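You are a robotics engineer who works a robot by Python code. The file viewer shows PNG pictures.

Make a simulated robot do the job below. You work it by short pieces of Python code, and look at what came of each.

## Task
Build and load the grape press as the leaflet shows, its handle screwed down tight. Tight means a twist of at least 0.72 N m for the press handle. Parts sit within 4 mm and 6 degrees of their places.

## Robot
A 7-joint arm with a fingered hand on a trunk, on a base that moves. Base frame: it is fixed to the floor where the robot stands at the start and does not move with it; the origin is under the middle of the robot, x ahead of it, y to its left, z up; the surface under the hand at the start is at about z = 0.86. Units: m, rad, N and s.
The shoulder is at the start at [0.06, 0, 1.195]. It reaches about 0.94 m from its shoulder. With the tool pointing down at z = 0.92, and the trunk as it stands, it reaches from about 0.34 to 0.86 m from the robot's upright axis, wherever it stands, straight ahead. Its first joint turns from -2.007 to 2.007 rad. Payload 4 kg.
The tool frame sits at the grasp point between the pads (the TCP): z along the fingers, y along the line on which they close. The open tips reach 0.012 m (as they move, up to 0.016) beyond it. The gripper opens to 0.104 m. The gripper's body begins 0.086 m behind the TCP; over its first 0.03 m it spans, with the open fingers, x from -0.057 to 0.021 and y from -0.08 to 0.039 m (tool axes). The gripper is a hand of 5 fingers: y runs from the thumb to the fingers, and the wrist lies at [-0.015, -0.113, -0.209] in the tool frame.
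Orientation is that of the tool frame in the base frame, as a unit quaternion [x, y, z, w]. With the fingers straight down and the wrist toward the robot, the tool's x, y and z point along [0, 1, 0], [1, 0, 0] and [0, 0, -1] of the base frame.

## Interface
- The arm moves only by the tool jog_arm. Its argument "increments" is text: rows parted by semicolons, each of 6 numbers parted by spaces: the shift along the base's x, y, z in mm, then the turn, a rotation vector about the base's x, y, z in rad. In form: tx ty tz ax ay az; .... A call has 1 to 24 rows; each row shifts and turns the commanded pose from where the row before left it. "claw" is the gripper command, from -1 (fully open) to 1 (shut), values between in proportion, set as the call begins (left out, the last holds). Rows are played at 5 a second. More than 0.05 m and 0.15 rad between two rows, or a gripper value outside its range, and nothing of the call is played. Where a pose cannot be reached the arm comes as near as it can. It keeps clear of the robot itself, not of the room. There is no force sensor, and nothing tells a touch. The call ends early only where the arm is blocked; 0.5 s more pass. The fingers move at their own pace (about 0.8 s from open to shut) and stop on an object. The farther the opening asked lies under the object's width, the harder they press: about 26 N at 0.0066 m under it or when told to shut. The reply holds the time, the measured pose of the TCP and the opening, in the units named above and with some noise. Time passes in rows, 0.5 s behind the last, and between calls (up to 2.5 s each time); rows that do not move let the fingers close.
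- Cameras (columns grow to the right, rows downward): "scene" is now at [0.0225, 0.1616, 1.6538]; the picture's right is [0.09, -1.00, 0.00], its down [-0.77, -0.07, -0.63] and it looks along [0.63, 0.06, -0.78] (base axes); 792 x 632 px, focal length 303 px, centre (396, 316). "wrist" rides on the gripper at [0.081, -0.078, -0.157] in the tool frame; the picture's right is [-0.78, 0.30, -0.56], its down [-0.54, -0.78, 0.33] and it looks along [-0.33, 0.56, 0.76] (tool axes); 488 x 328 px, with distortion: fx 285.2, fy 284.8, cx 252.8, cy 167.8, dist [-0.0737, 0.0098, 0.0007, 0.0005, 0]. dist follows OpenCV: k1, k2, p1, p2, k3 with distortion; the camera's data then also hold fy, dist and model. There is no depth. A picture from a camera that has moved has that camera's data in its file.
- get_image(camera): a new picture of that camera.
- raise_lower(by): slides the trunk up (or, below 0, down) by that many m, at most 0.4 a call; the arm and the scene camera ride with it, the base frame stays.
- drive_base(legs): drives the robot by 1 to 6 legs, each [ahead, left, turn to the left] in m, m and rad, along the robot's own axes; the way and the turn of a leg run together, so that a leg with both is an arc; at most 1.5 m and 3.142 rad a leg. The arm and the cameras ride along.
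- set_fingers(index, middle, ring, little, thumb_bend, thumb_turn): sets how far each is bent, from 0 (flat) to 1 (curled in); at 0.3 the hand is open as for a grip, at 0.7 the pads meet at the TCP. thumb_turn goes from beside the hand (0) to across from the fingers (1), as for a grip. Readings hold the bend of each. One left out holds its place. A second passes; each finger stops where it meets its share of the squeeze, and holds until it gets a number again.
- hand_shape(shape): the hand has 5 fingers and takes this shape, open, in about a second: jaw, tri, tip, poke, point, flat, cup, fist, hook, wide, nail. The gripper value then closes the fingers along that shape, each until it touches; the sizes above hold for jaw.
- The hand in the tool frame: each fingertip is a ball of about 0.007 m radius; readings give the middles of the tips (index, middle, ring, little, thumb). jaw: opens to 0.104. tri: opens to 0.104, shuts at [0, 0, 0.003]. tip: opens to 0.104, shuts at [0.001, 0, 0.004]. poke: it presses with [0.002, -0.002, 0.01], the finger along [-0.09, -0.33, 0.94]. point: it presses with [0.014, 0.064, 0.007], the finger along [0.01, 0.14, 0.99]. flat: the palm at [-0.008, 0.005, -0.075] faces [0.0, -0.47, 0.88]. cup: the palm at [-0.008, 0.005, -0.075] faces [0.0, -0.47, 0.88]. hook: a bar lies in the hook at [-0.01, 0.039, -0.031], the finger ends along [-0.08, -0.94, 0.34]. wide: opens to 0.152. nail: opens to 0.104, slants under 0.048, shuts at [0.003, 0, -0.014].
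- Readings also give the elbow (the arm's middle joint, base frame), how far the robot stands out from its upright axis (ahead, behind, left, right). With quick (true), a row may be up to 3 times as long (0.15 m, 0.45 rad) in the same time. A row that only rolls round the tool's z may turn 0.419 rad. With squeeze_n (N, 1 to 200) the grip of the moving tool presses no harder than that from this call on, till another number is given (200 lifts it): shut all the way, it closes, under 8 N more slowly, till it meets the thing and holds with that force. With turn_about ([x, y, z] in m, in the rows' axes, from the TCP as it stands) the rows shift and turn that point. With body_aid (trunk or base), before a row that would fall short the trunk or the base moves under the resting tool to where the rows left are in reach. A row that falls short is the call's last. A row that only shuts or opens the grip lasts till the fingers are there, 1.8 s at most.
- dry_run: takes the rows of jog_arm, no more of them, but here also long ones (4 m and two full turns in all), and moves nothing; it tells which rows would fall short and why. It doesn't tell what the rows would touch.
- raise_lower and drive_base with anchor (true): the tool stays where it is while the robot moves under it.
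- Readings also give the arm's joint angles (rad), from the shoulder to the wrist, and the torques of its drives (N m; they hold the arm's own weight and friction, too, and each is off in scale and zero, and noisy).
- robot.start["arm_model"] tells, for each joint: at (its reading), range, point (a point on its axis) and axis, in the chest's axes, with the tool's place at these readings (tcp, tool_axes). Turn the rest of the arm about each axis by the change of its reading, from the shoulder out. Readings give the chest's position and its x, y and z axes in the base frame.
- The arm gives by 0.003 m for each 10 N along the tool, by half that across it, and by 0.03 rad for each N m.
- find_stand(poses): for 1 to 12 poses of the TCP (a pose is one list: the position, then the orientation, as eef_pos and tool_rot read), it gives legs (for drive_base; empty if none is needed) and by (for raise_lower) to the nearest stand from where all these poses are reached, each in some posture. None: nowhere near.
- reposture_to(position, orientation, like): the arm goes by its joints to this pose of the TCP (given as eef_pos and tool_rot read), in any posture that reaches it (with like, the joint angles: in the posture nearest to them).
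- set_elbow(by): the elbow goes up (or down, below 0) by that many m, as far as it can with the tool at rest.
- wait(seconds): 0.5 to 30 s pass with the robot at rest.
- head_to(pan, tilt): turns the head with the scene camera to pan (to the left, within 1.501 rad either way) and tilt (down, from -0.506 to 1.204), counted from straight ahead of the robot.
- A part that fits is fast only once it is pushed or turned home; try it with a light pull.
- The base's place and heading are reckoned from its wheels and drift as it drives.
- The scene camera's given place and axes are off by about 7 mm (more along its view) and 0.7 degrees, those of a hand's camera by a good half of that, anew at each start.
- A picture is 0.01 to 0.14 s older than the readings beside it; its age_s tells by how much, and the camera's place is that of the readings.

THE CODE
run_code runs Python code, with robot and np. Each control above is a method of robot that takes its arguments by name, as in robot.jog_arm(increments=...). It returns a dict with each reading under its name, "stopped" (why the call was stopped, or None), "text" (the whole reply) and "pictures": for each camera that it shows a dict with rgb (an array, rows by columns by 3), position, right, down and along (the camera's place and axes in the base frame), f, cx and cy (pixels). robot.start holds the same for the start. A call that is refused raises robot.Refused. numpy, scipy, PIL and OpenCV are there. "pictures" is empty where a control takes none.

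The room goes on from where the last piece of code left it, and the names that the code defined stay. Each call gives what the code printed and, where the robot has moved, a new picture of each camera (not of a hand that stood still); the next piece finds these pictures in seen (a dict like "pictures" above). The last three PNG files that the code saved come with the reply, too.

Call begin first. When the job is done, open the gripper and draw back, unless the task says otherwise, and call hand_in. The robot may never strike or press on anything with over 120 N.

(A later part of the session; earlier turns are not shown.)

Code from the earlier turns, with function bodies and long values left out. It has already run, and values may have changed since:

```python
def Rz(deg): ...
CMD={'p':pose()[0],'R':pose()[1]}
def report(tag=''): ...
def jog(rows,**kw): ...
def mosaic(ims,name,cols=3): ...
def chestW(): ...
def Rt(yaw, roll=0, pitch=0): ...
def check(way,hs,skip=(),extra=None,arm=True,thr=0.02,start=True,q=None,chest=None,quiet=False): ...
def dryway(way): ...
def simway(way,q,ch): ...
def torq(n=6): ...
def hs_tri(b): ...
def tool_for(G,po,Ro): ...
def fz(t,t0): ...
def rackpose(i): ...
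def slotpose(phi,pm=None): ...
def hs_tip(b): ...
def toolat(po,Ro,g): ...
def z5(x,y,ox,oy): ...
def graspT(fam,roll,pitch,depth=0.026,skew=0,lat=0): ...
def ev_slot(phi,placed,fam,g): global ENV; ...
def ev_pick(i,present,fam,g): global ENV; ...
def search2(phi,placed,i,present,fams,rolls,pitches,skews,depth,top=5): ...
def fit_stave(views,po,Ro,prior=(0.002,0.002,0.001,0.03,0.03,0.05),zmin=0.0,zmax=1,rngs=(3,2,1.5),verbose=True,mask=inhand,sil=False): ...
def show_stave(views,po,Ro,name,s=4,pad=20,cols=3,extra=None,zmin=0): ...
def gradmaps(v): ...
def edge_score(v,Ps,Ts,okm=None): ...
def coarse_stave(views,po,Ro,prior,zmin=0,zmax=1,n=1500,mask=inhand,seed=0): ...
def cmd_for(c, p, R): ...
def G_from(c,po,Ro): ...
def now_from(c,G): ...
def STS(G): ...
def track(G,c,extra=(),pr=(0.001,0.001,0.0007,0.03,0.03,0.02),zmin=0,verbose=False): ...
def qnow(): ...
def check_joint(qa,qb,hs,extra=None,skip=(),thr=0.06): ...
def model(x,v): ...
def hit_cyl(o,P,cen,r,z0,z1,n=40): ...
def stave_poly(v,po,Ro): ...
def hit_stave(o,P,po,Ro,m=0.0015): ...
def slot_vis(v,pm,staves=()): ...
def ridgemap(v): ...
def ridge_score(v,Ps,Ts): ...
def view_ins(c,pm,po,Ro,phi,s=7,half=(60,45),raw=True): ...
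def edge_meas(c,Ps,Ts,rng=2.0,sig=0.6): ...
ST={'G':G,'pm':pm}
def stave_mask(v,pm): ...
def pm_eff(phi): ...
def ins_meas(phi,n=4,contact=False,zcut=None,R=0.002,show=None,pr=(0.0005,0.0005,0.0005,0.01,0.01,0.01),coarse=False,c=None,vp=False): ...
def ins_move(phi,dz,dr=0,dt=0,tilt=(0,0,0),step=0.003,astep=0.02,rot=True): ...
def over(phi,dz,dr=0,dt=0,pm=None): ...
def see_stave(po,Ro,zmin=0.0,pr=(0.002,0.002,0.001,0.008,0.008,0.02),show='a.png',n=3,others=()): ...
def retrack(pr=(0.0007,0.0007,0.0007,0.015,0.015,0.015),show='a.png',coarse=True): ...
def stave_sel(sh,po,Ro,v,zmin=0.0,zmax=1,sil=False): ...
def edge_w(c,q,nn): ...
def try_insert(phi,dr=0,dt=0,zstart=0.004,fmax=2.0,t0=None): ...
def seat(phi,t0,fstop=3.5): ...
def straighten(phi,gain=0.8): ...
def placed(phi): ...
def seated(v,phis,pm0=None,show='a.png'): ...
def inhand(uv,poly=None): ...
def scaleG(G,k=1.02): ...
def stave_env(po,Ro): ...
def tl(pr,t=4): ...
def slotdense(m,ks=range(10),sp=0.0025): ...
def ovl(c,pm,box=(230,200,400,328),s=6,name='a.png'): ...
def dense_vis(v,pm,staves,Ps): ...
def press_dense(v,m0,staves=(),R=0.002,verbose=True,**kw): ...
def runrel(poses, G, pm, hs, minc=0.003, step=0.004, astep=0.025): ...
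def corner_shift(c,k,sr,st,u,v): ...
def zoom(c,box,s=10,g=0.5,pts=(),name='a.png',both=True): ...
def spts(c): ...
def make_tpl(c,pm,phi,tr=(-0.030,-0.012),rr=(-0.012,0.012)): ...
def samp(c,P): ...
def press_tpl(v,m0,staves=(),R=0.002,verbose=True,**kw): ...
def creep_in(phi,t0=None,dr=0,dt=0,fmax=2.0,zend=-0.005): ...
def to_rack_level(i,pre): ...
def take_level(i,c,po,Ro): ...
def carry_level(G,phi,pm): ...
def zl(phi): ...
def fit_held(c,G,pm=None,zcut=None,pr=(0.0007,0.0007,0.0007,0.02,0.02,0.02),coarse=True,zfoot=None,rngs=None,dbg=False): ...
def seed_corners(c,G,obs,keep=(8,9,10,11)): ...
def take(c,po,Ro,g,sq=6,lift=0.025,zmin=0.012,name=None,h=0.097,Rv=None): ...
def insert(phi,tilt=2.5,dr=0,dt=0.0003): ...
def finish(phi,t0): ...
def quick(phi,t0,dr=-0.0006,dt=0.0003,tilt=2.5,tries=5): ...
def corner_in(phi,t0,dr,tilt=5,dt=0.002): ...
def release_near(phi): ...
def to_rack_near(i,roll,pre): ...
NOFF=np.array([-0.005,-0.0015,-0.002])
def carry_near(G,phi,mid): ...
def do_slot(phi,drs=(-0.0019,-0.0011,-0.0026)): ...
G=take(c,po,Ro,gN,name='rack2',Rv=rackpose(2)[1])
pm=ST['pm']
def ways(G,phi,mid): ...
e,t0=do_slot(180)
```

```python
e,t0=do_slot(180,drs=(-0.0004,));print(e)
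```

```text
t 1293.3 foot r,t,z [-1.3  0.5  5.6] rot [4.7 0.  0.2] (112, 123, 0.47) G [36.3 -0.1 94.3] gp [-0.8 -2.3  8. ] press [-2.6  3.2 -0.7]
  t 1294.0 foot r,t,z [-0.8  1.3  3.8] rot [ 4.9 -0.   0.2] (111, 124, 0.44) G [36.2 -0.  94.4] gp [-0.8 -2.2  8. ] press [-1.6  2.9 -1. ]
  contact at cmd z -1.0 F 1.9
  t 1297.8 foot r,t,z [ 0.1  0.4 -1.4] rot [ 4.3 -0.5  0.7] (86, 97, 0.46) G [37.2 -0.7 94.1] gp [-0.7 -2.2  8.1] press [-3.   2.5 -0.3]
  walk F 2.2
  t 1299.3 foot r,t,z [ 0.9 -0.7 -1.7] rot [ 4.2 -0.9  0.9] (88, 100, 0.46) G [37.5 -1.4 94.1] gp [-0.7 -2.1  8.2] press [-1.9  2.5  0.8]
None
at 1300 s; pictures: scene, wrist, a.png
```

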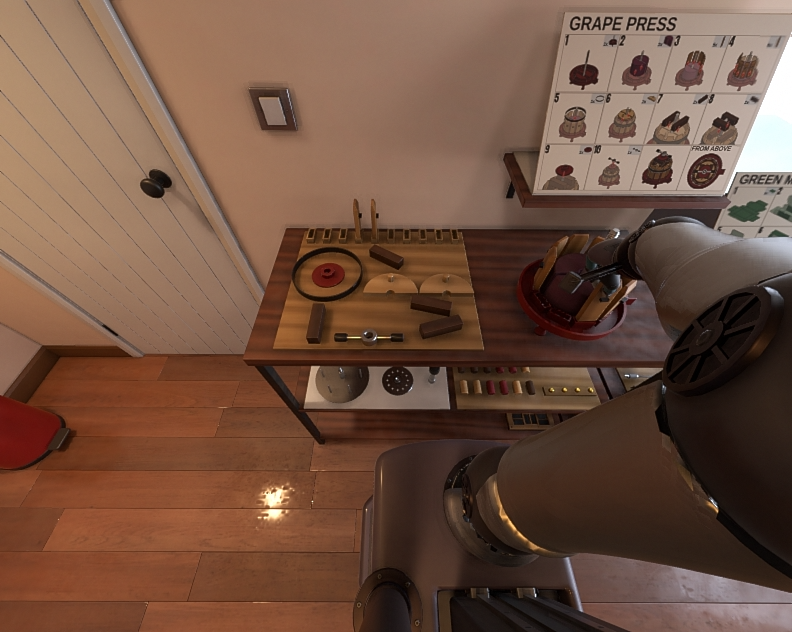

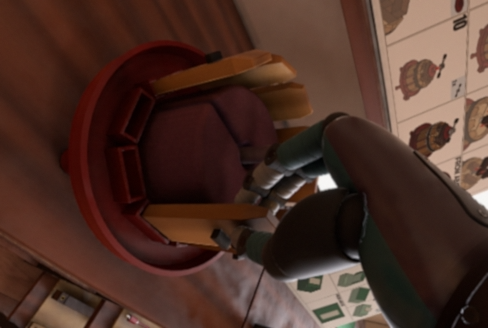

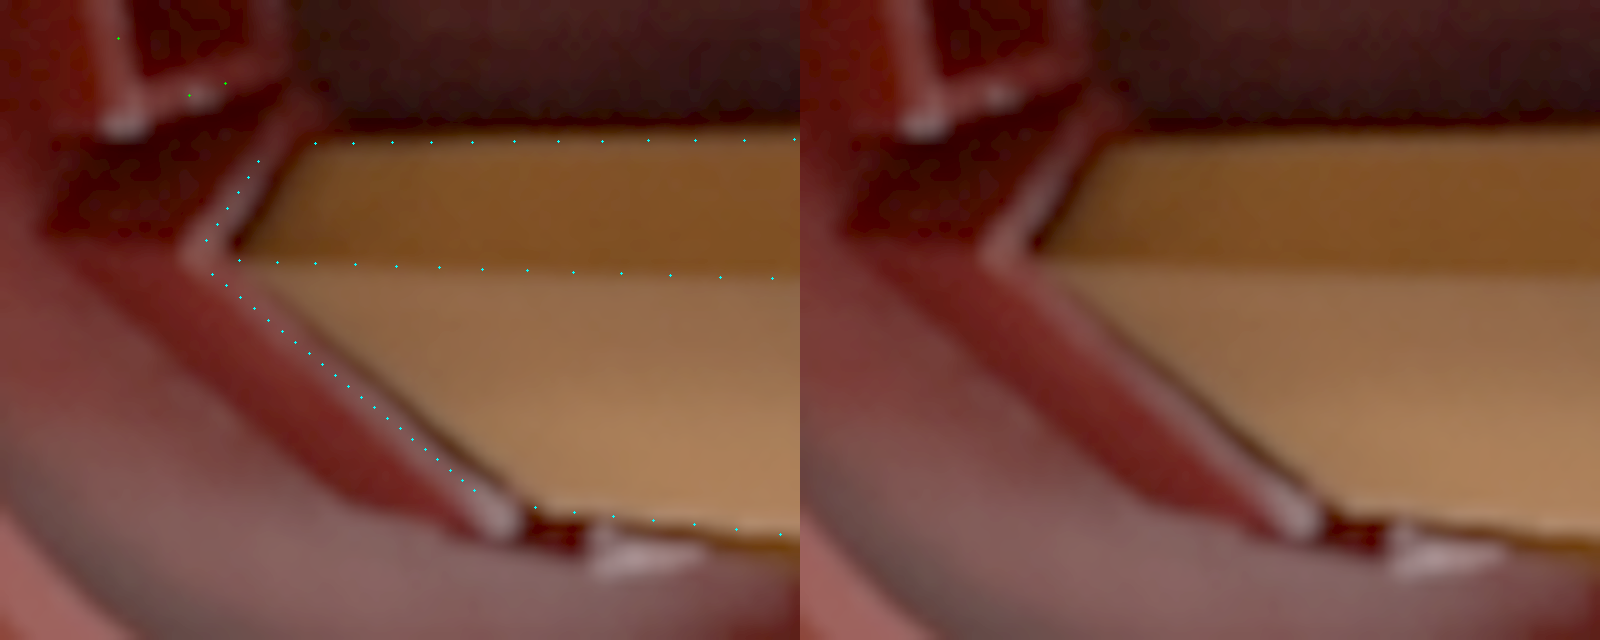

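```python
phi=180;Rs=slotpose(phi)[1]
jog([np.r_[0,0,-0.8,0,0,0]]*4);f=fz(torq(1),t0);print('F',f)
e,er=ins_meas(phi,n=3,zcut=ST['pm'][2]+0.004)
def walk(phi,t0,dt=-1.0,dr=0.0,n=3,yaw=0.0):
    Rs=slotpose(phi)[1]
    for k in range(n):
        jog([np.r_[0,0,0.8,0,0,0],np.r_[Rs.apply([dr,dt,0]),0,0,np.radians(yaw)],np.r_[0,0,-0.8,0,0,0]]);f=fz(torq(1),t0);j=0
        while f<1.0 and j<6:
            jog([np.r_[0,0,-0.9,0,0,0]]);f=fz(torq(1),t0);j+=1
        e,er=ins_meas(phi,n=3,zcut=ST['pm'][2]+0.004);print('  walk F %.1f'%f,j)
        if e[2]<-0.004 and f<1.5: break
    mosaic(view_ins(ST['c'],ST['pm'],ST['po'],ST['Ro'],phi,s=10,half=(40,32)),'a.png',2)
    return e,f
e,f=walk(180,t0,dt=-1.0,dr=-0.2,n=2,yaw=-0.4)
```

```text
F -0.09863411341327483
  t 1301.6 foot r,t,z [ 1.3 -2.  -0.3] rot [ 3.4 -0.6  0.8] (89, 100, 0.46) G [38.8 -0.7 93.8] gp [-0.4 -2.1  8.4] press [-2.4  1.9 -0.1]
  t 1308.5 foot r,t,z [ 0.3 -1.6 -8. ] rot [ 3.8 -1.5  0.1] (86, 98, 0.51) G [39.1 -2.  93.9] gp [-0.4 -2.2  8.7] press [-2.4  3.9  0.2]
  walk F -0.3 6
at 1308 s; pictures: scene, wrist, a.png
```

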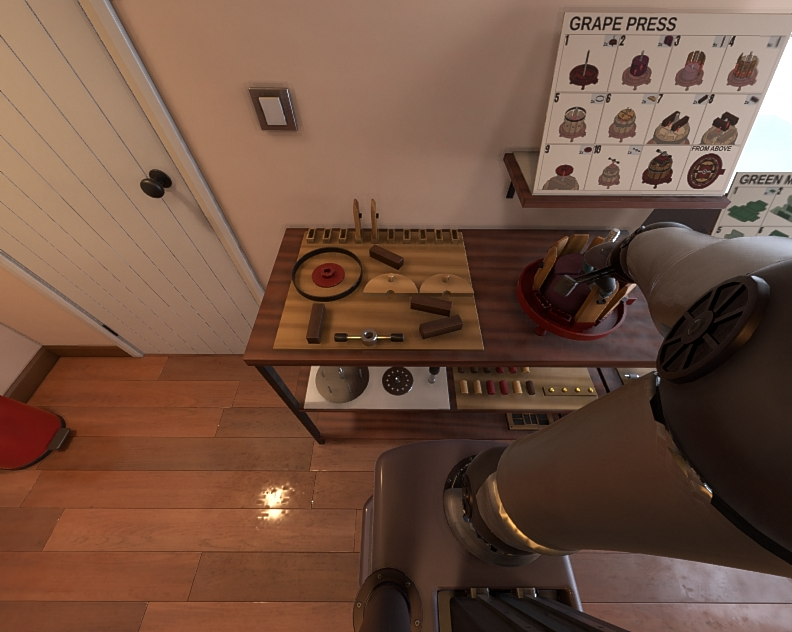

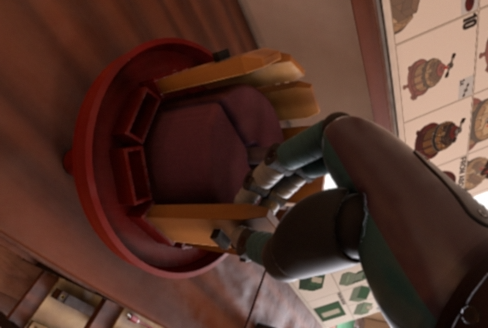

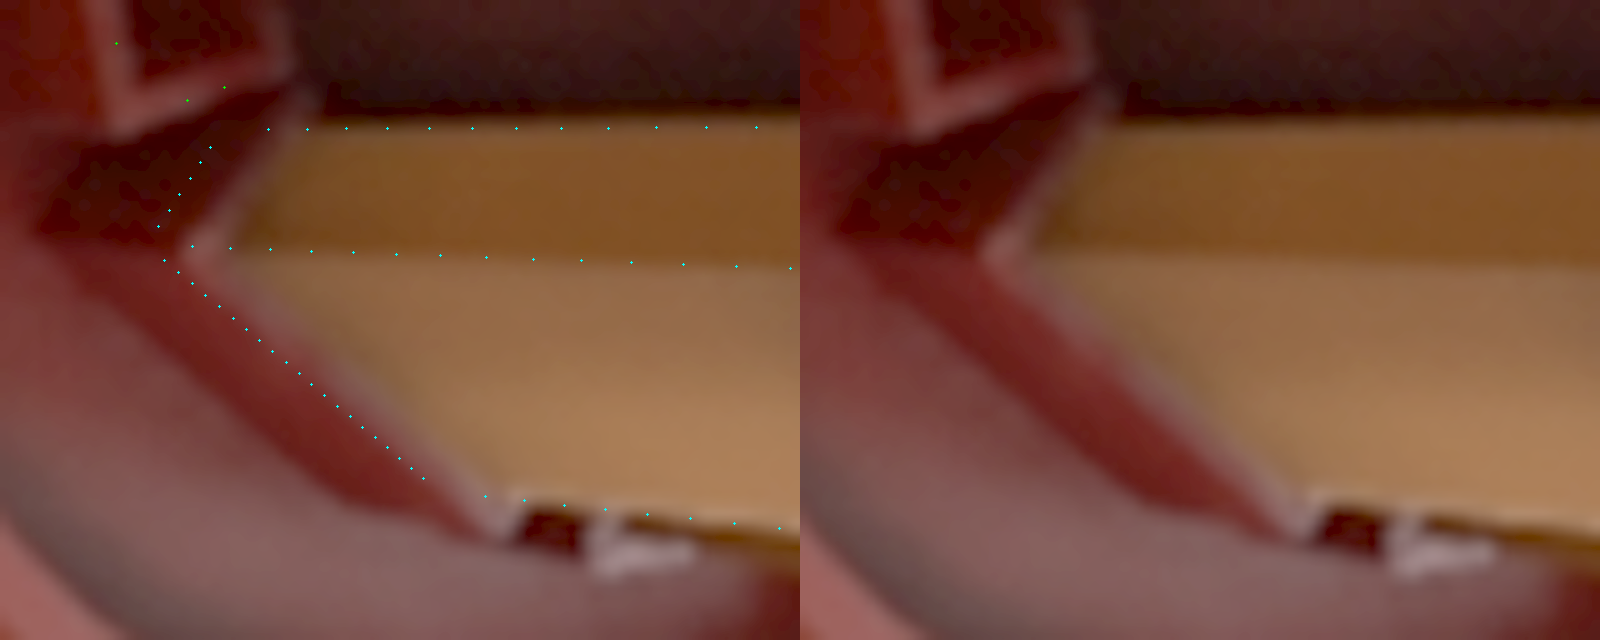

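```python
e=finish(180,t0);print(e)
```

```text
descent (mm,F,dz): [(1.5, 0.1, np.float64(1.4)), (3.0, 0.0, np.float64(3.0)), (4.5, 0.8, np.float64(1.7)), (6.0, -0.1, np.float64(1.3)), (7.5, 0.3, np.float64(0.5)), (9.0, 0.1, np.float64(0.5)), (10.5, 0.0, np.float64(0.6)), (12.0, 0.9, np.float64(0.6)), (13.5, 1.5, np.float64(1.4)), (15.0, 3.6, np.float64(2.5))]
  t 1315.7 foot r,t,z [  1.1  -2.8 -21.7] rot [ 0.3 -0.3 -0.3] (75, 89, 0.43) G [39.3 -1.9 93.8] gp [-0.4 -2.   8.6] press [-1.8  2.6  0. ]
[ 0.0011 -0.0028 -0.0217]
at 1316 s; pictures: scene, wrist
```

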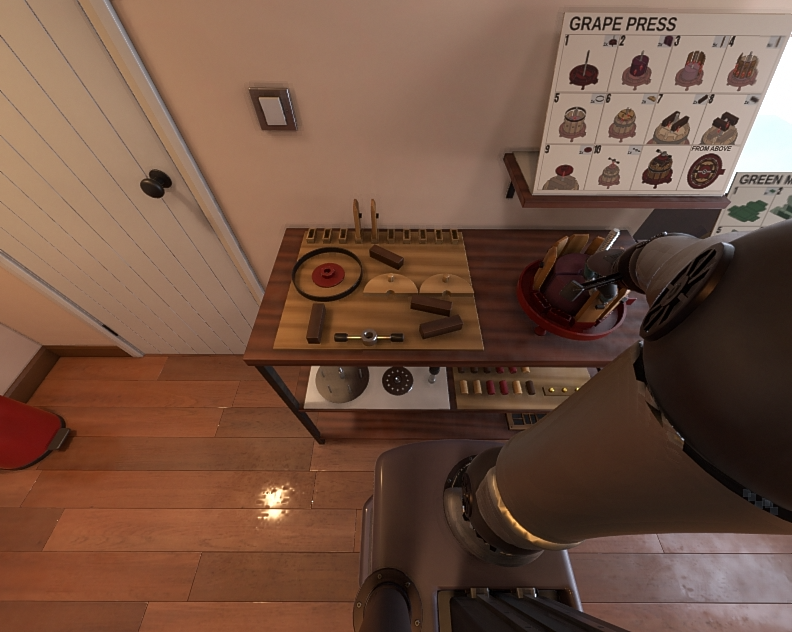

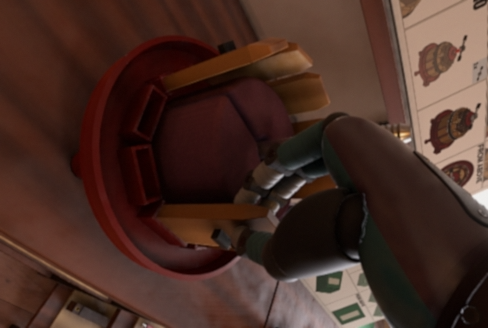

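```python
release_near(180);report()
pre=[(np.array([0.43,-0.16,1.10]),Rt(-10,-22)),(np.array([0.48,-0.05,1.10]),Rt(10,-22))]
g=graspT(180,-25,0,0.118-0.097);pg,Rg=toolat(rackpose(3)[0]+NOFF,rackpose(3)[1],g)
way=pre+[(np.array([0.54,0.10,1.11]),Rt(75,-28)),(pg+[-0.04,0,0.08],Rg)]
print(*simway([(CMD['p'],CMD['R'])]+way,qnow(),chestW())[0],sep='\n');check(way,hs_tri(0.6))
print(CMD['R'].as_matrix(),Rt(0,-22).as_matrix())
```

```text
grip w 0.0232 [0.61, 0.61, 0.95, 0.96, 0.62, 1.0] [[7.3, 18.6, 3.6], [-9.3, 18.7, 4.0], [-24.9, -6.3, -54.9], [-35.2, -9.1, -61.6], [-0.1, -19.8, 3.3]]
 cmd [ 0.3969 -0.2346  1.0813] err mm [-0.1  1.5 -0.6] deg [-0.1  0.2 -0.3] w 0.0232 q [ 0.09 -0.18 -0.49  2.05  0.01  0.5  -0.81]
[0] amp 1.6 mg 0.13 q6min 0.50 e 0.000 q [ 0.21 -0.16 -0.06  2.   -0.42  0.64  0.02]
[1] amp 0.3 mg 0.15 q6min 0.60 e 0.000 q [ 0.06 -0.11  0.03  1.96 -0.3   0.6  -0.15]
[2] amp 0.5 mg 0.20 q6min 0.53 e 0.000 q [-0.15  0.09 -0.14  1.75  0.73  0.8  -1.84]
[3] amp 2.2 mg 0.44 q6min 0.80 e 0.000 q [-0.26  0.78 -0.06  0.92  0.7   0.99 -1.74]
clearance: {} ik err 0.0000 margin 0.13 minq6 0.49 q [-0.2   0.78  0.07  0.92  0.59  0.97 -1.7 ]
[[-0.0499  0.9986  0.0143]
 [ 0.9034  0.0513 -0.4257]
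 [-0.4258 -0.0083 -0.9048]] [[ 0.      1.      0.    ]
 [ 0.9272  0.     -0.3746]
 [-0.3746  0.     -0.9272]]
at 1323 s; pictures: scene, wrist, b.png
```

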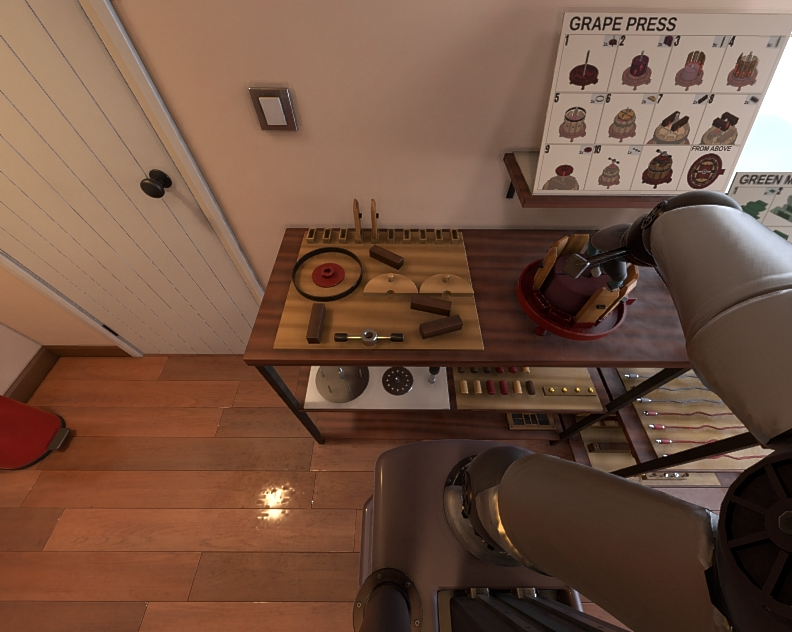

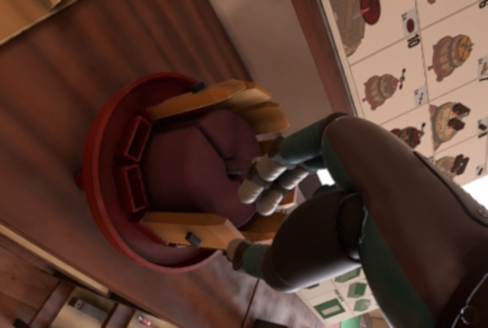

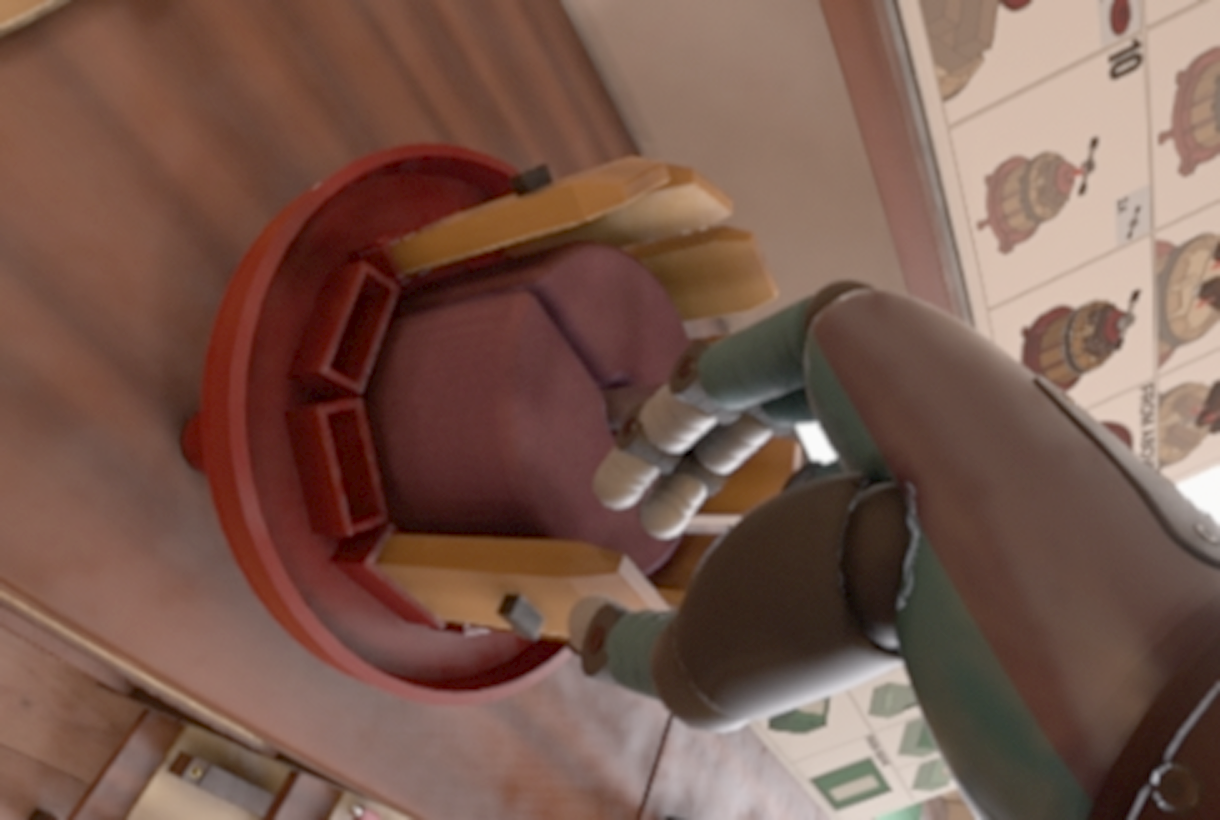

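```python
gN,(c,po,Ro)=to_rack_near(3,-25,pre)
G=take(c,po,Ro,gN,name='rack3',Rv=rackpose(3)[1])
for mid in ([([0.56,0.09,0.975],-155),([0.47,-0.07,0.97],-205),([0.45,-0.14,0.965],-225)],):
    w=ways(G,144,mid);print(*simway([(CMD['p'],CMD['R'])]+w,qnow(),chestW())[0],sep='\n');check(w,hs_tri(0.66),extra=STS(G));print(dryway(w))
```

```text
[0] amp 1.6 mg 0.13 q6min 0.50 e 0.000 q [ 0.21 -0.16 -0.06  2.   -0.42  0.64  0.02]
[1] amp 0.3 mg 0.15 q6min 0.60 e 0.000 q [ 0.06 -0.11  0.03  1.96 -0.3   0.6  -0.15]
[2] amp 0.5 mg 0.20 q6min 0.53 e 0.000 q [-0.15  0.09 -0.14  1.75  0.73  0.8  -1.84]
[3] amp 2.2 mg 0.44 q6min 0.80 e 0.000 q [-0.26  0.78 -0.06  0.92  0.7   0.99 -1.74]
clearance: {} ik err 0.0000 margin 0.13 minq6 0.49 q [-0.2   0.78  0.07  0.92  0.59  0.97 -1.7 ]
 cmd [0.7117 0.2524 1.0572] err mm [-0.5 -0.8  0. ] deg [ 0.   0.  -0.3] w 0.028 q [-0.26  0.76 -0.06  0.93  0.7   0.99 -1.74]
clearance: {} ik err 0.0000 margin 0.69 minq6 0.99 q [-0.23  0.93 -0.03  0.73  0.67  1.03 -1.72]
 cmd [0.7517 0.2524 1.0272] err mm [-1.4  1.3  1.6] deg [-0.1  0.  -0.4] w 0.028 q [-0.24  0.92 -0.06  0.74  0.7   1.03 -1.72]
  stave shift [-0.  -0.1  0. ] rot [-0.1  0.6 -0.3] (107, 114, 0.47)
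  stave shift [1.5 1.  0.9] rot [-0.1 -0.  -0.2] (100, 105, 0.52)
  grasp pt in tool [ 0.8 -0.2  2.8]
grip w 0.0208 [0.62, 0.62, 0.95, 0.96, 0.62, 1.0] [[8.0, 18.5, 4.2], [-9.1, 17.7, 4.2], [-24.9, -6.3, -54.9], [-36.2, -8.2, -61.9], [0.0, -18.1, 2.1]]
grip w 0.0087 [0.67, 0.67, 1.0, 1.0, 0.67, 1.0] [[9.4, 11.1, 4.6], [-9.2, 11.4, 3.9], [-25.3, -5.0, -65.9], [-36.7, -5.4, -69.7], [-0.5, -12.4, 3.6]]
  F -0.3
  t 1346.7 G [42.2 -0.2 91.6] gp [ 0.3 -2.   7.5] rot vs grasp [-1.3  0.6 -2.1] (119, 129, 0.42) w 0.0096
[0] amp 2.9 mg 0.81 q6min 0.87 e 0.000 q [-0.27  0.66 -0.04  1.19  0.75  0.87 -1.84]
[1] amp 1.5 mg 0.54 q6min 0.47 e 0.000 q [-1.08  0.22 -0.9   1.77 -0.1   0.51 -0.31]
[2] amp 1.1 mg 0.50 q6min 0.52 e 0.000 q [-1.43  0.28 -1.48  1.89 -0.45  0.8   0.5 ]
[3] amp 0.8 mg 0.57 q6min 0.81 e 0.000 q [-1.13  0.4  -1.41  1.84 -0.35  0.88  0.56]
[4] amp 0.8 mg 0.71 q6min 0.84 e 0.000 q [-0.97  0.39 -1.42  1.85 -0.34  0.84  0.53]
[5] amp 0.7 mg 0.61 q6min 0.65 e 0.000 q [-1.02  0.29 -1.45  1.95 -0.47  0.65  0.39]
clearance: {'parts': (2, 'held', 0), 'mash': (11, 'held', 5), 'pan': (14, 'held', 5), 'st180': (16, 'held', 5), 'rack4': (18, 'thumb', 0)} ik err 0.0000 margin 0.41 minq6 0.46 q [-0.85  0.15 -1.18  1.95 -0.71  0.74  0.58]
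every row is in reach
at 1347 s; pictures: scene, wrist, a.png
```

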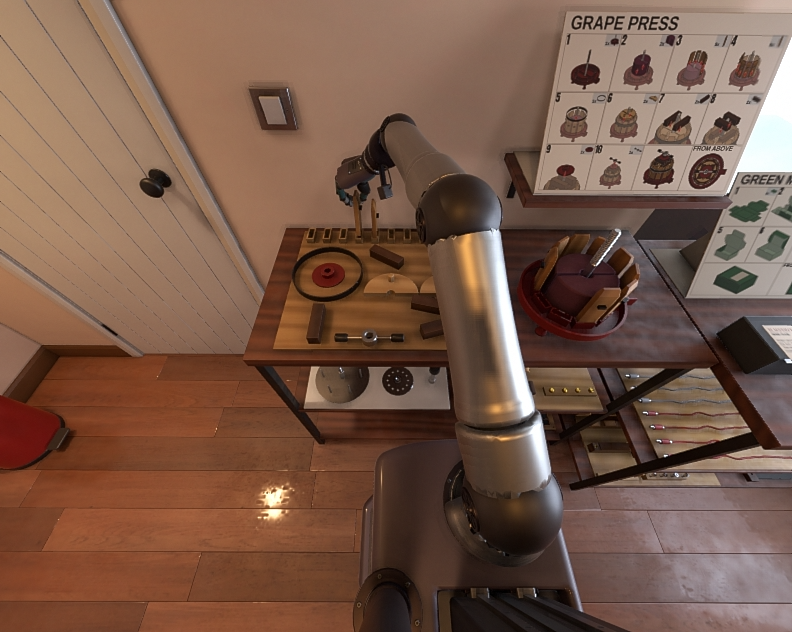

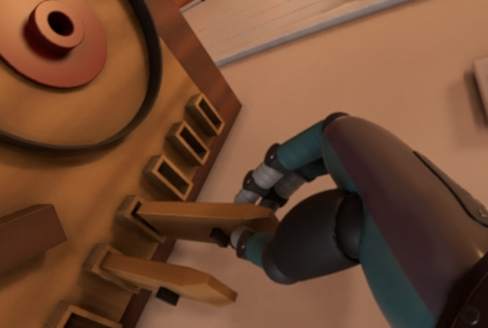

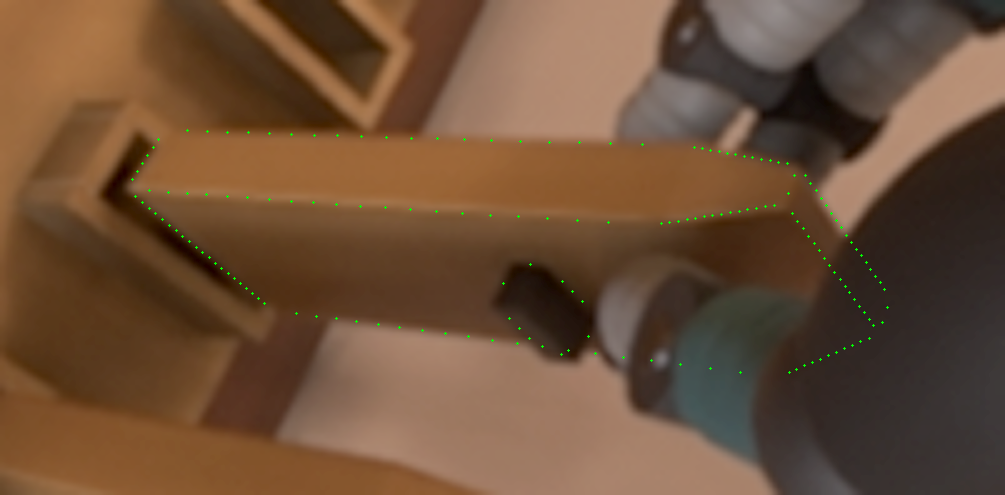

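```python
carry_near(G,144,[([0.56,0.09,0.975],-155),([0.47,-0.07,0.97],-205),([0.45,-0.14,0.965],-225)])
```

```text
clearance: {'rack4': (18, 'thumb', 0)} ik err 0.0000 margin 0.75 minq6 0.97 q [-0.24  0.9  -0.05  0.83  0.72  0.97 -1.78]
 cmd [0.7411 0.2512 1.0125] err mm [0.7 0.2 1.4] deg [ 0.1  0.  -0.4] w 0.0096 q [-0.25  0.89 -0.06  0.84  0.73  0.97 -1.77]
[0] amp 2.9 mg 0.86 q6min 0.87 e 0.000 q [-0.27  0.66 -0.04  1.19  0.75  0.87 -1.84]
[1] amp 1.5 mg 0.54 q6min 0.47 e 0.000 q [-1.08  0.22 -0.9   1.77 -0.1   0.51 -0.31]
[2] amp 1.1 mg 0.51 q6min 0.52 e 0.000 q [-1.42  0.28 -1.48  1.89 -0.46  0.8   0.5 ]
[3] amp 0.8 mg 0.57 q6min 0.82 e 0.000 q [-1.12  0.4  -1.41  1.84 -0.35  0.88  0.57]
[4] amp 0.9 mg 0.71 q6min 0.84 e 0.000 q [-0.97  0.39 -1.4   1.85 -0.34  0.84  0.53]
[5] amp 0.7 mg 0.61 q6min 0.66 e 0.000 q [-1.01  0.3  -1.43  1.95 -0.46  0.66  0.39]
clearance: {'parts': (7, 'held', 0)} ik err 0.0000 margin 0.41 minq6 0.46 q [-0.94  0.22 -1.09  1.84 -0.61  0.97  0.77]
 cmd [ 0.4536 -0.1392  1.0658] err mm [-0.5 -0.1  1.7] deg [-0.1  0.3 -0.2] w 0.0083 q [-1.11  0.38 -1.39  1.83 -0.38  0.9   0.58]
clearance: {'mash': (10, 'held', 1), 'pan': (14, 'held', 1), 'st180': (18, 'held', 1)} ik err 0.0000 margin 0.58 minq6 0.67 q [-0.98  0.27 -1.38  1.94 -0.51  0.67  0.43]
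 cmd [ 0.4316 -0.2134  1.0522] err mm [ 0.4 -0.9  3.1] deg [-0.3  0.2 -0.5] w 0.0084 q [-1.    0.28 -1.41  1.94 -0.49  0.68  0.42]
  t 1360.7 G [43.6  0.  90.6] gp [ 0.9 -1.7  6.8] rot vs grasp [-1.8  0.6 -2.6] (118, 128, 0.45) w 0.0084
  press shift mm [-0.   2.5  0.4] yaw -0.1 n 19 / 25 med 0.24
  t 1360.7 foot r,t,z [ 4.6 -2.1 16.1] rot [ 3.   0.  -0.9] (119, 129, 0.45) G [43.6  0.  90.4] gp [ 0.9 -1.8  6.7] press [-0.   2.5  0.4]
at 1361 s; pictures: scene, wrist, a.png
```

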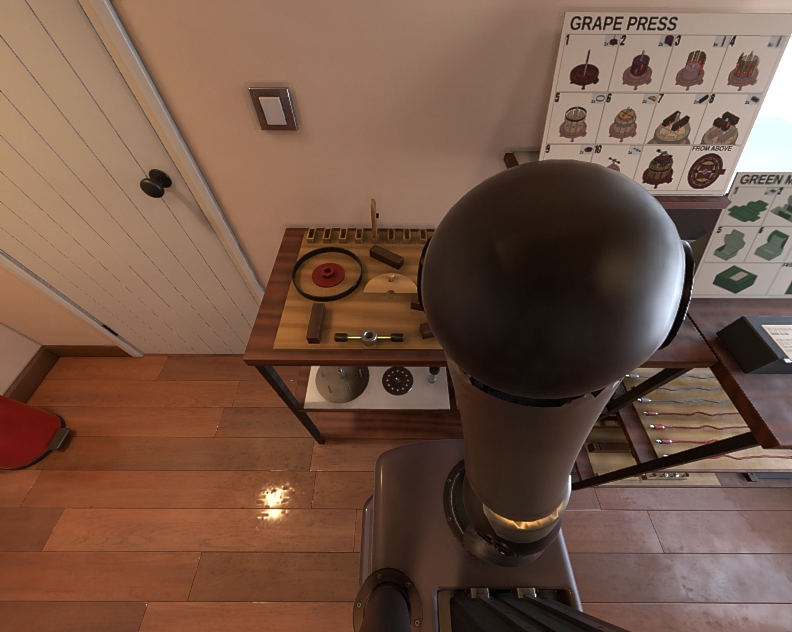

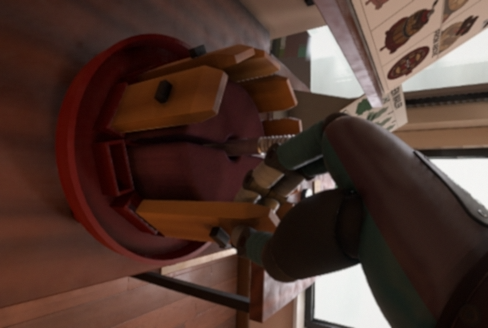

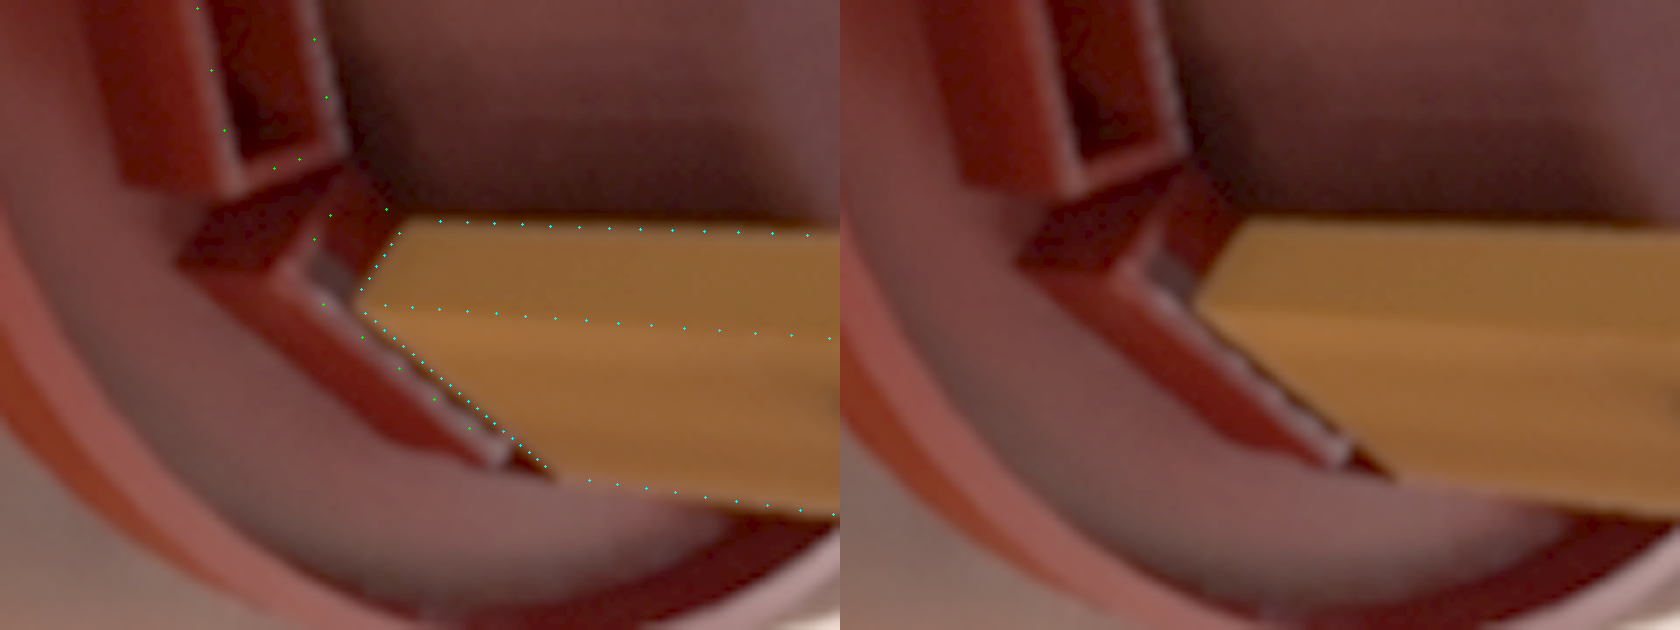

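```python
def do_slot2(phi,dr=-0.0002,dt=0.0):
    ins_move(phi,0.008,dr,dt,tilt=(5,0,0),step=0.002,astep=0.012);jog([np.r_[0,0,-0.5,0,0,0]]);t0=torq(3)
    (e,er),z,f=corner_in(phi,t0,dr,dt=dt)
    mosaic(view_ins(ST['c'],ST['pm'],ST['po'],ST['Ro'],phi,s=10,half=(40,32)),'a.png',2)
    return e,f,t0
e,f,t0=do_slot2(144)
```

```text
t 1363.8 foot r,t,z [ 1.8 -0.5  7.5] rot [ 4.5 -0.4 -2.3] (117, 129, 0.47) G [44.1 -1.1 90.6] gp [ 1.1 -2.1  7. ] press [-0.5  2.4  0.3]
  t 1364.8 foot r,t,z [-0.5  3.9  3.6] rot [6.5 0.1 0.1] (124, 132, 0.38) G [41.6 -1.2 91.8] gp [ 0.5 -2.2  7.2] press [1.8 4.  0.4]
  t 1365.6 foot r,t,z [-0.3 -1.   3.9] rot [ 5.1 -0.1 -0.2] (122, 129, 0.4) G [41.4 -1.2 92. ] gp [ 0.4 -2.2  7.4] press [0.5 3.1 0.3]
  contact at cmd z -6.3 F 0.5
  t 1376.5 foot r,t,z [ 0.1  0.1 -8.4] rot [ 4.7 -0.5 -0.5] (90, 97, 0.46) G [41.9 -2.  92.2] gp [ 0.5 -2.4  7.8] press [-0.4  3.   0.1]
at 1376 s; pictures: scene, wrist, a.png
```

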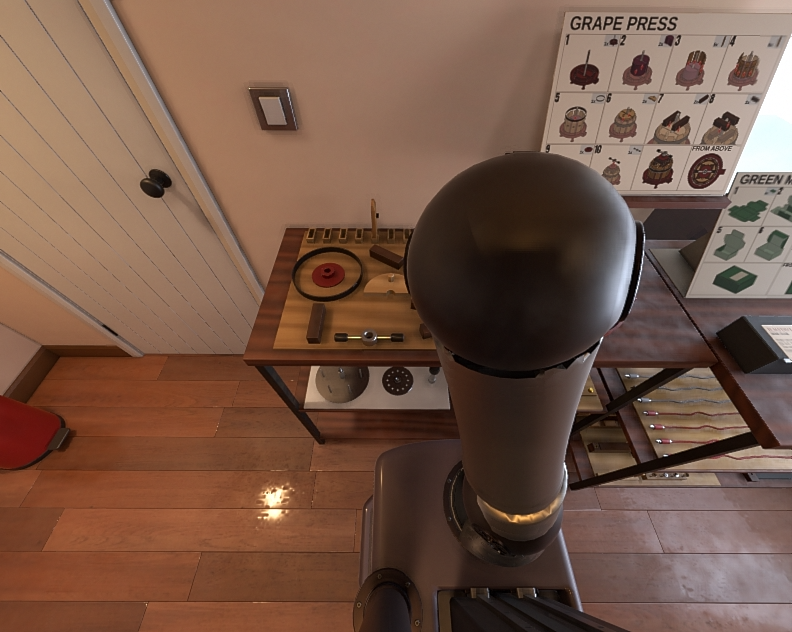

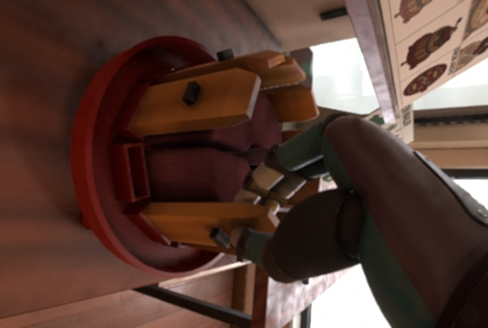

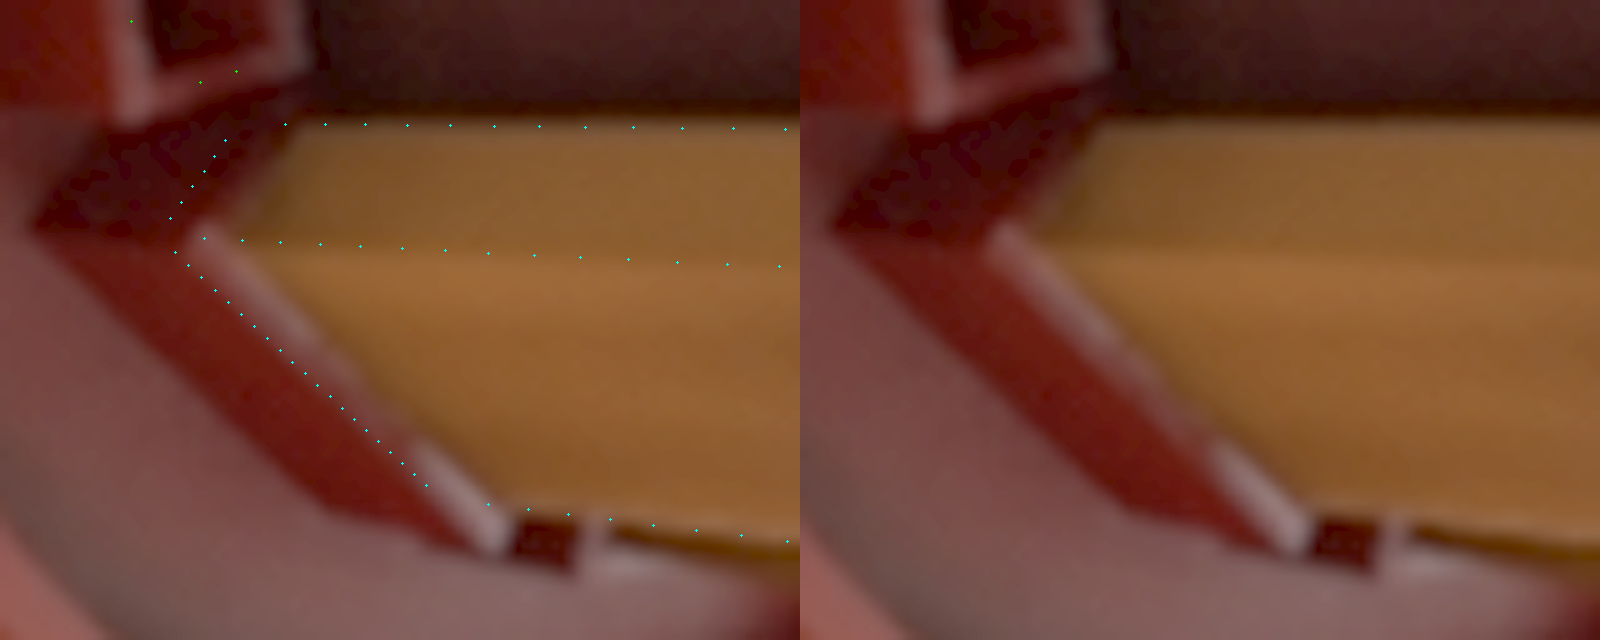

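```python
e=finish(144,t0);print(e)
if e[2]<-0.0195:
    release_near(144);report()
    pre=[(np.array([0.47,-0.06,1.10]),Rt(0,-25))]
    g=graspT(180,-20,0,0.118-0.097);pg,Rg=toolat(rackpose(4)[0]+NOFF,rackpose(4)[1],g)
    way=pre+[(np.array([0.54,0.10,1.11]),Rt(75,-28)),(pg+[-0.04,0,0.08],Rg)]
    print(*simway([(CMD['p'],CMD['R'])]+way,qnow(),chestW())[0],sep='\n');check(way,hs_tri(0.6))
```

```text
descent (mm,F,dz): [(1.5, 1.5, np.float64(2.0)), (3.0, 1.6, np.float64(1.9)), (4.5, 1.3, np.float64(1.8)), (6.0, 0.9, np.float64(2.1)), (7.5, 1.9, np.float64(1.0)), (9.0, 1.9, np.float64(2.0)), (10.5, 1.5, np.float64(2.7)), (12.0, 2.1, np.float64(2.6)), (13.5, 1.8, np.float64(2.0)), (15.0, 4.3, np.float64(2.1))]
  t 1384.0 foot r,t,z [  0.2  -0.5 -22.2] rot [ 0.7  0.1 -0.7] (84, 91, 0.49) G [42.1 -1.7 91.8] gp [ 0.  -2.2  7.7] press [0.6 4.7 0.7]
[ 0.0002 -0.0005 -0.0222]
grip w 0.0243 [0.61, 0.61, 0.95, 0.96, 0.61, 1.0] [[7.8, 19.3, 4.0], [-9.3, 19.5, 4.2], [-24.6, -7.0, -55.2], [-37.0, -7.4, -62.0], [0.4, -20.2, 3.2]]
 cmd [ 0.442  -0.1878  1.0804] err mm [-0.8 -0.2  1.2] deg [-0.3  0.2 -0.5] w 0.0243 q [-1.25  0.18 -1.56  1.91 -0.56  0.76  0.44]
[0] amp 2.5 mg 0.01 q6min 0.61 e 0.001 q [-1.94  0.27 -2.09  1.96 -0.11  0.61 -0.15]
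[1] amp 1.0 mg 0.01 q6min 0.56 e 0.030 q [-1.94 -0.3  -1.74  1.75  0.18  0.67 -1.44]
[2] amp 1.1 mg 0.01 q6min 0.68 e 0.509 q [-1.94 -0.3  -1.77  1.39 -0.68  1.07 -0.78]
clearance: {} ik err 0.0000 margin 0.23 minq6 0.62 q [-0.43  0.88 -0.68  0.85  1.2   1.31 -1.85]
at 1391 s; pictures: scene, wrist, b.png
```

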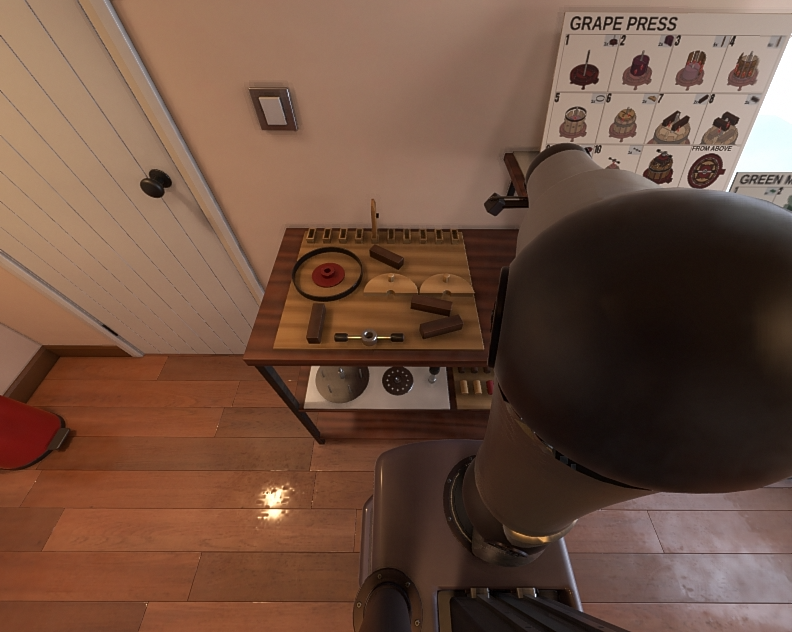

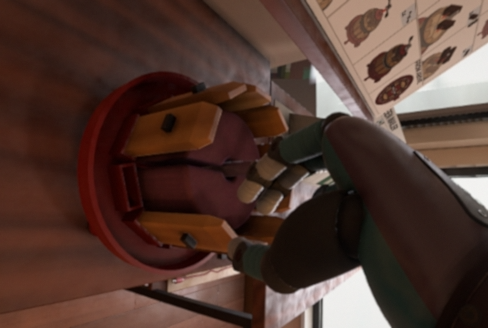

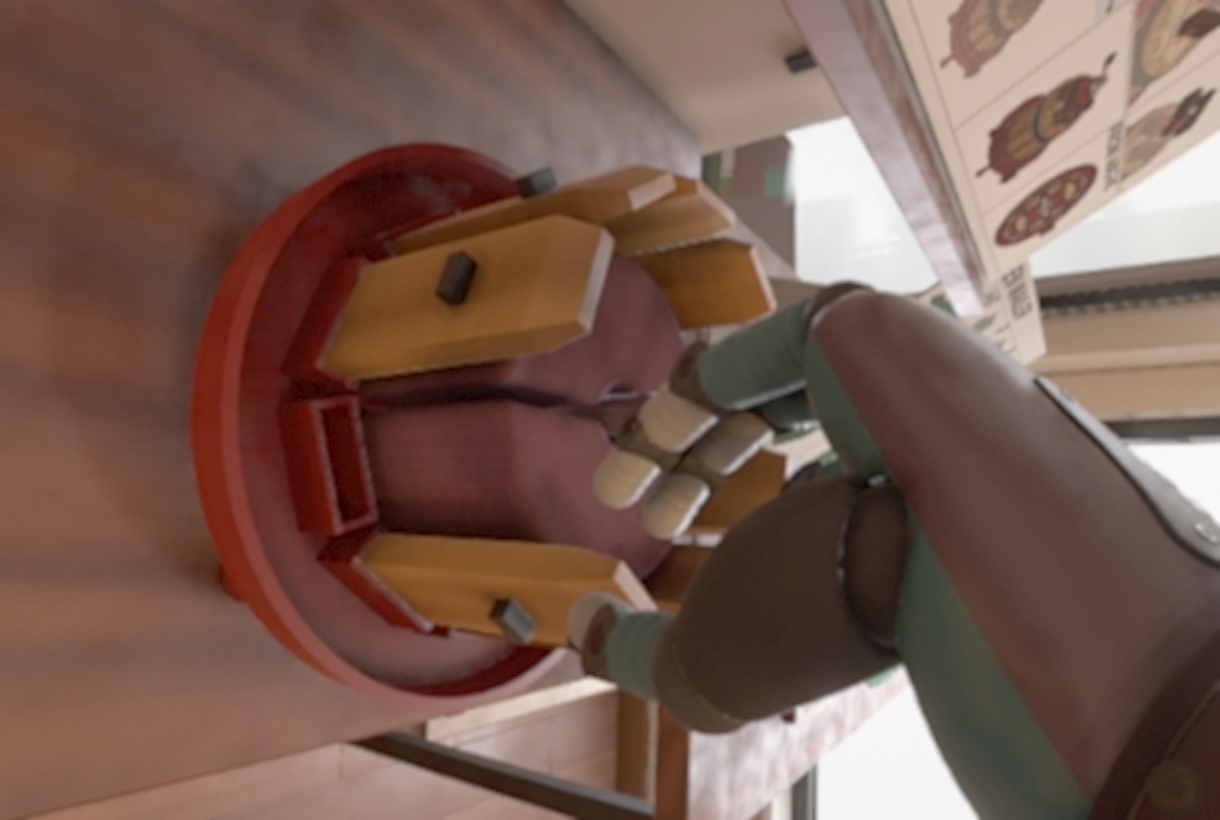

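```python
for pre in ([(np.array([0.46,-0.14,1.09]),Rt(-45,-25)),(np.array([0.48,-0.06,1.08]),Rt(-25,-25)),(np.array([0.56,0.09,1.07]),Rt(25,-25))],
            [(np.array([0.44,-0.17,1.10]),Rt(10,-25)),(np.array([0.48,-0.06,1.10]),Rt(40,-25))],
            [(np.array([0.49,-0.12,1.09]),Rt(-45,-25)),(np.array([0.56,0.0,1.06]),Rt(-25,-25)),(np.array([0.58,0.09,1.07]),Rt(25,-25))]):
    way=pre+[(np.array([0.54,0.10,1.11]),Rt(75,-28)),(pg+[-0.04,0,0.08],Rg)]
    print(*simway([(CMD['p'],CMD['R'])]+way,qnow(),chestW())[0],sep='\n');check(way,hs_tri(0.6))
```

```text
[0] amp 0.9 mg 0.53 q6min 0.79 e 0.000 q [-1.11  0.37 -1.39  1.77 -0.37  0.96  0.6 ]
[1] amp 0.8 mg 0.58 q6min 0.85 e 0.000 q [-1.38  0.27 -1.41  1.85 -0.47  0.85  0.56]
[2] amp 1.1 mg 0.52 q6min 0.49 e 0.000 q [-1.03  0.22 -0.86  1.78 -0.12  0.49 -0.25]
[3] amp 1.4 mg 0.40 q6min 0.46 e 0.000 q [-0.53  0.1  -0.54  1.75  0.79  0.83 -1.87]
[4] amp 2.2 mg 0.46 q6min 0.85 e 0.000 q [-0.33  0.83 -0.42  0.85  0.99  1.23 -1.81]
clearance: {} ik err 0.0000 margin 0.40 minq6 0.46 q [-0.26  0.82 -0.27  0.85  0.87  1.19 -1.78]
[0] amp 4.3 mg 0.01 q6min 0.53 e 0.000 q [-1.94  0.21 -2.48  2.    0.44  0.58 -1.1 ]
[1] amp 0.4 mg 0.01 q6min 0.60 e 0.000 q [-1.94  0.18 -2.32  1.97  0.76  0.74 -1.61]
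[2] amp 1.3 mg 0.01 q6min 0.67 e 0.032 q [-1.94 -0.3  -1.75  1.75  0.19  0.67 -1.45]
[3] amp 1.2 mg 0.01 q6min 0.68 e 0.509 q [-1.94 -0.3  -1.77  1.39 -0.68  1.07 -0.78]
clearance: {} ik err 0.0000 margin 0.33 minq6 0.54 q [-0.44  0.88 -0.71  0.85  1.22  1.32 -1.86]
[0] amp 1.6 mg 0.53 q6min 0.78 e 0.000 q [-1.    0.45 -1.28  1.67 -0.29  0.99  0.59]
[1] amp 0.5 mg 0.77 q6min 0.88 e 0.000 q [-1.03  0.54 -1.08  1.58 -0.23  0.88  0.51]
[2] amp 1.2 mg 0.57 q6min 0.50 e 0.000 q [-0.86  0.26 -0.69  1.72 -0.11  0.5  -0.26]
[3] amp 1.4 mg 0.41 q6min 0.46 e 0.000 q [-0.36  0.1  -0.35  1.75  0.76  0.82 -1.86]
[4] amp 2.3 mg 0.45 q6min 0.84 e 0.000 q [-0.26  0.82 -0.27  0.85  0.87  1.19 -1.78]
clearance: {} ik err 0.0000 margin 0.40 minq6 0.46 q [-0.21  0.81 -0.14  0.85  0.76  1.16 -1.75]
at 1391 s; pictures: none, as the robot has not moved
```

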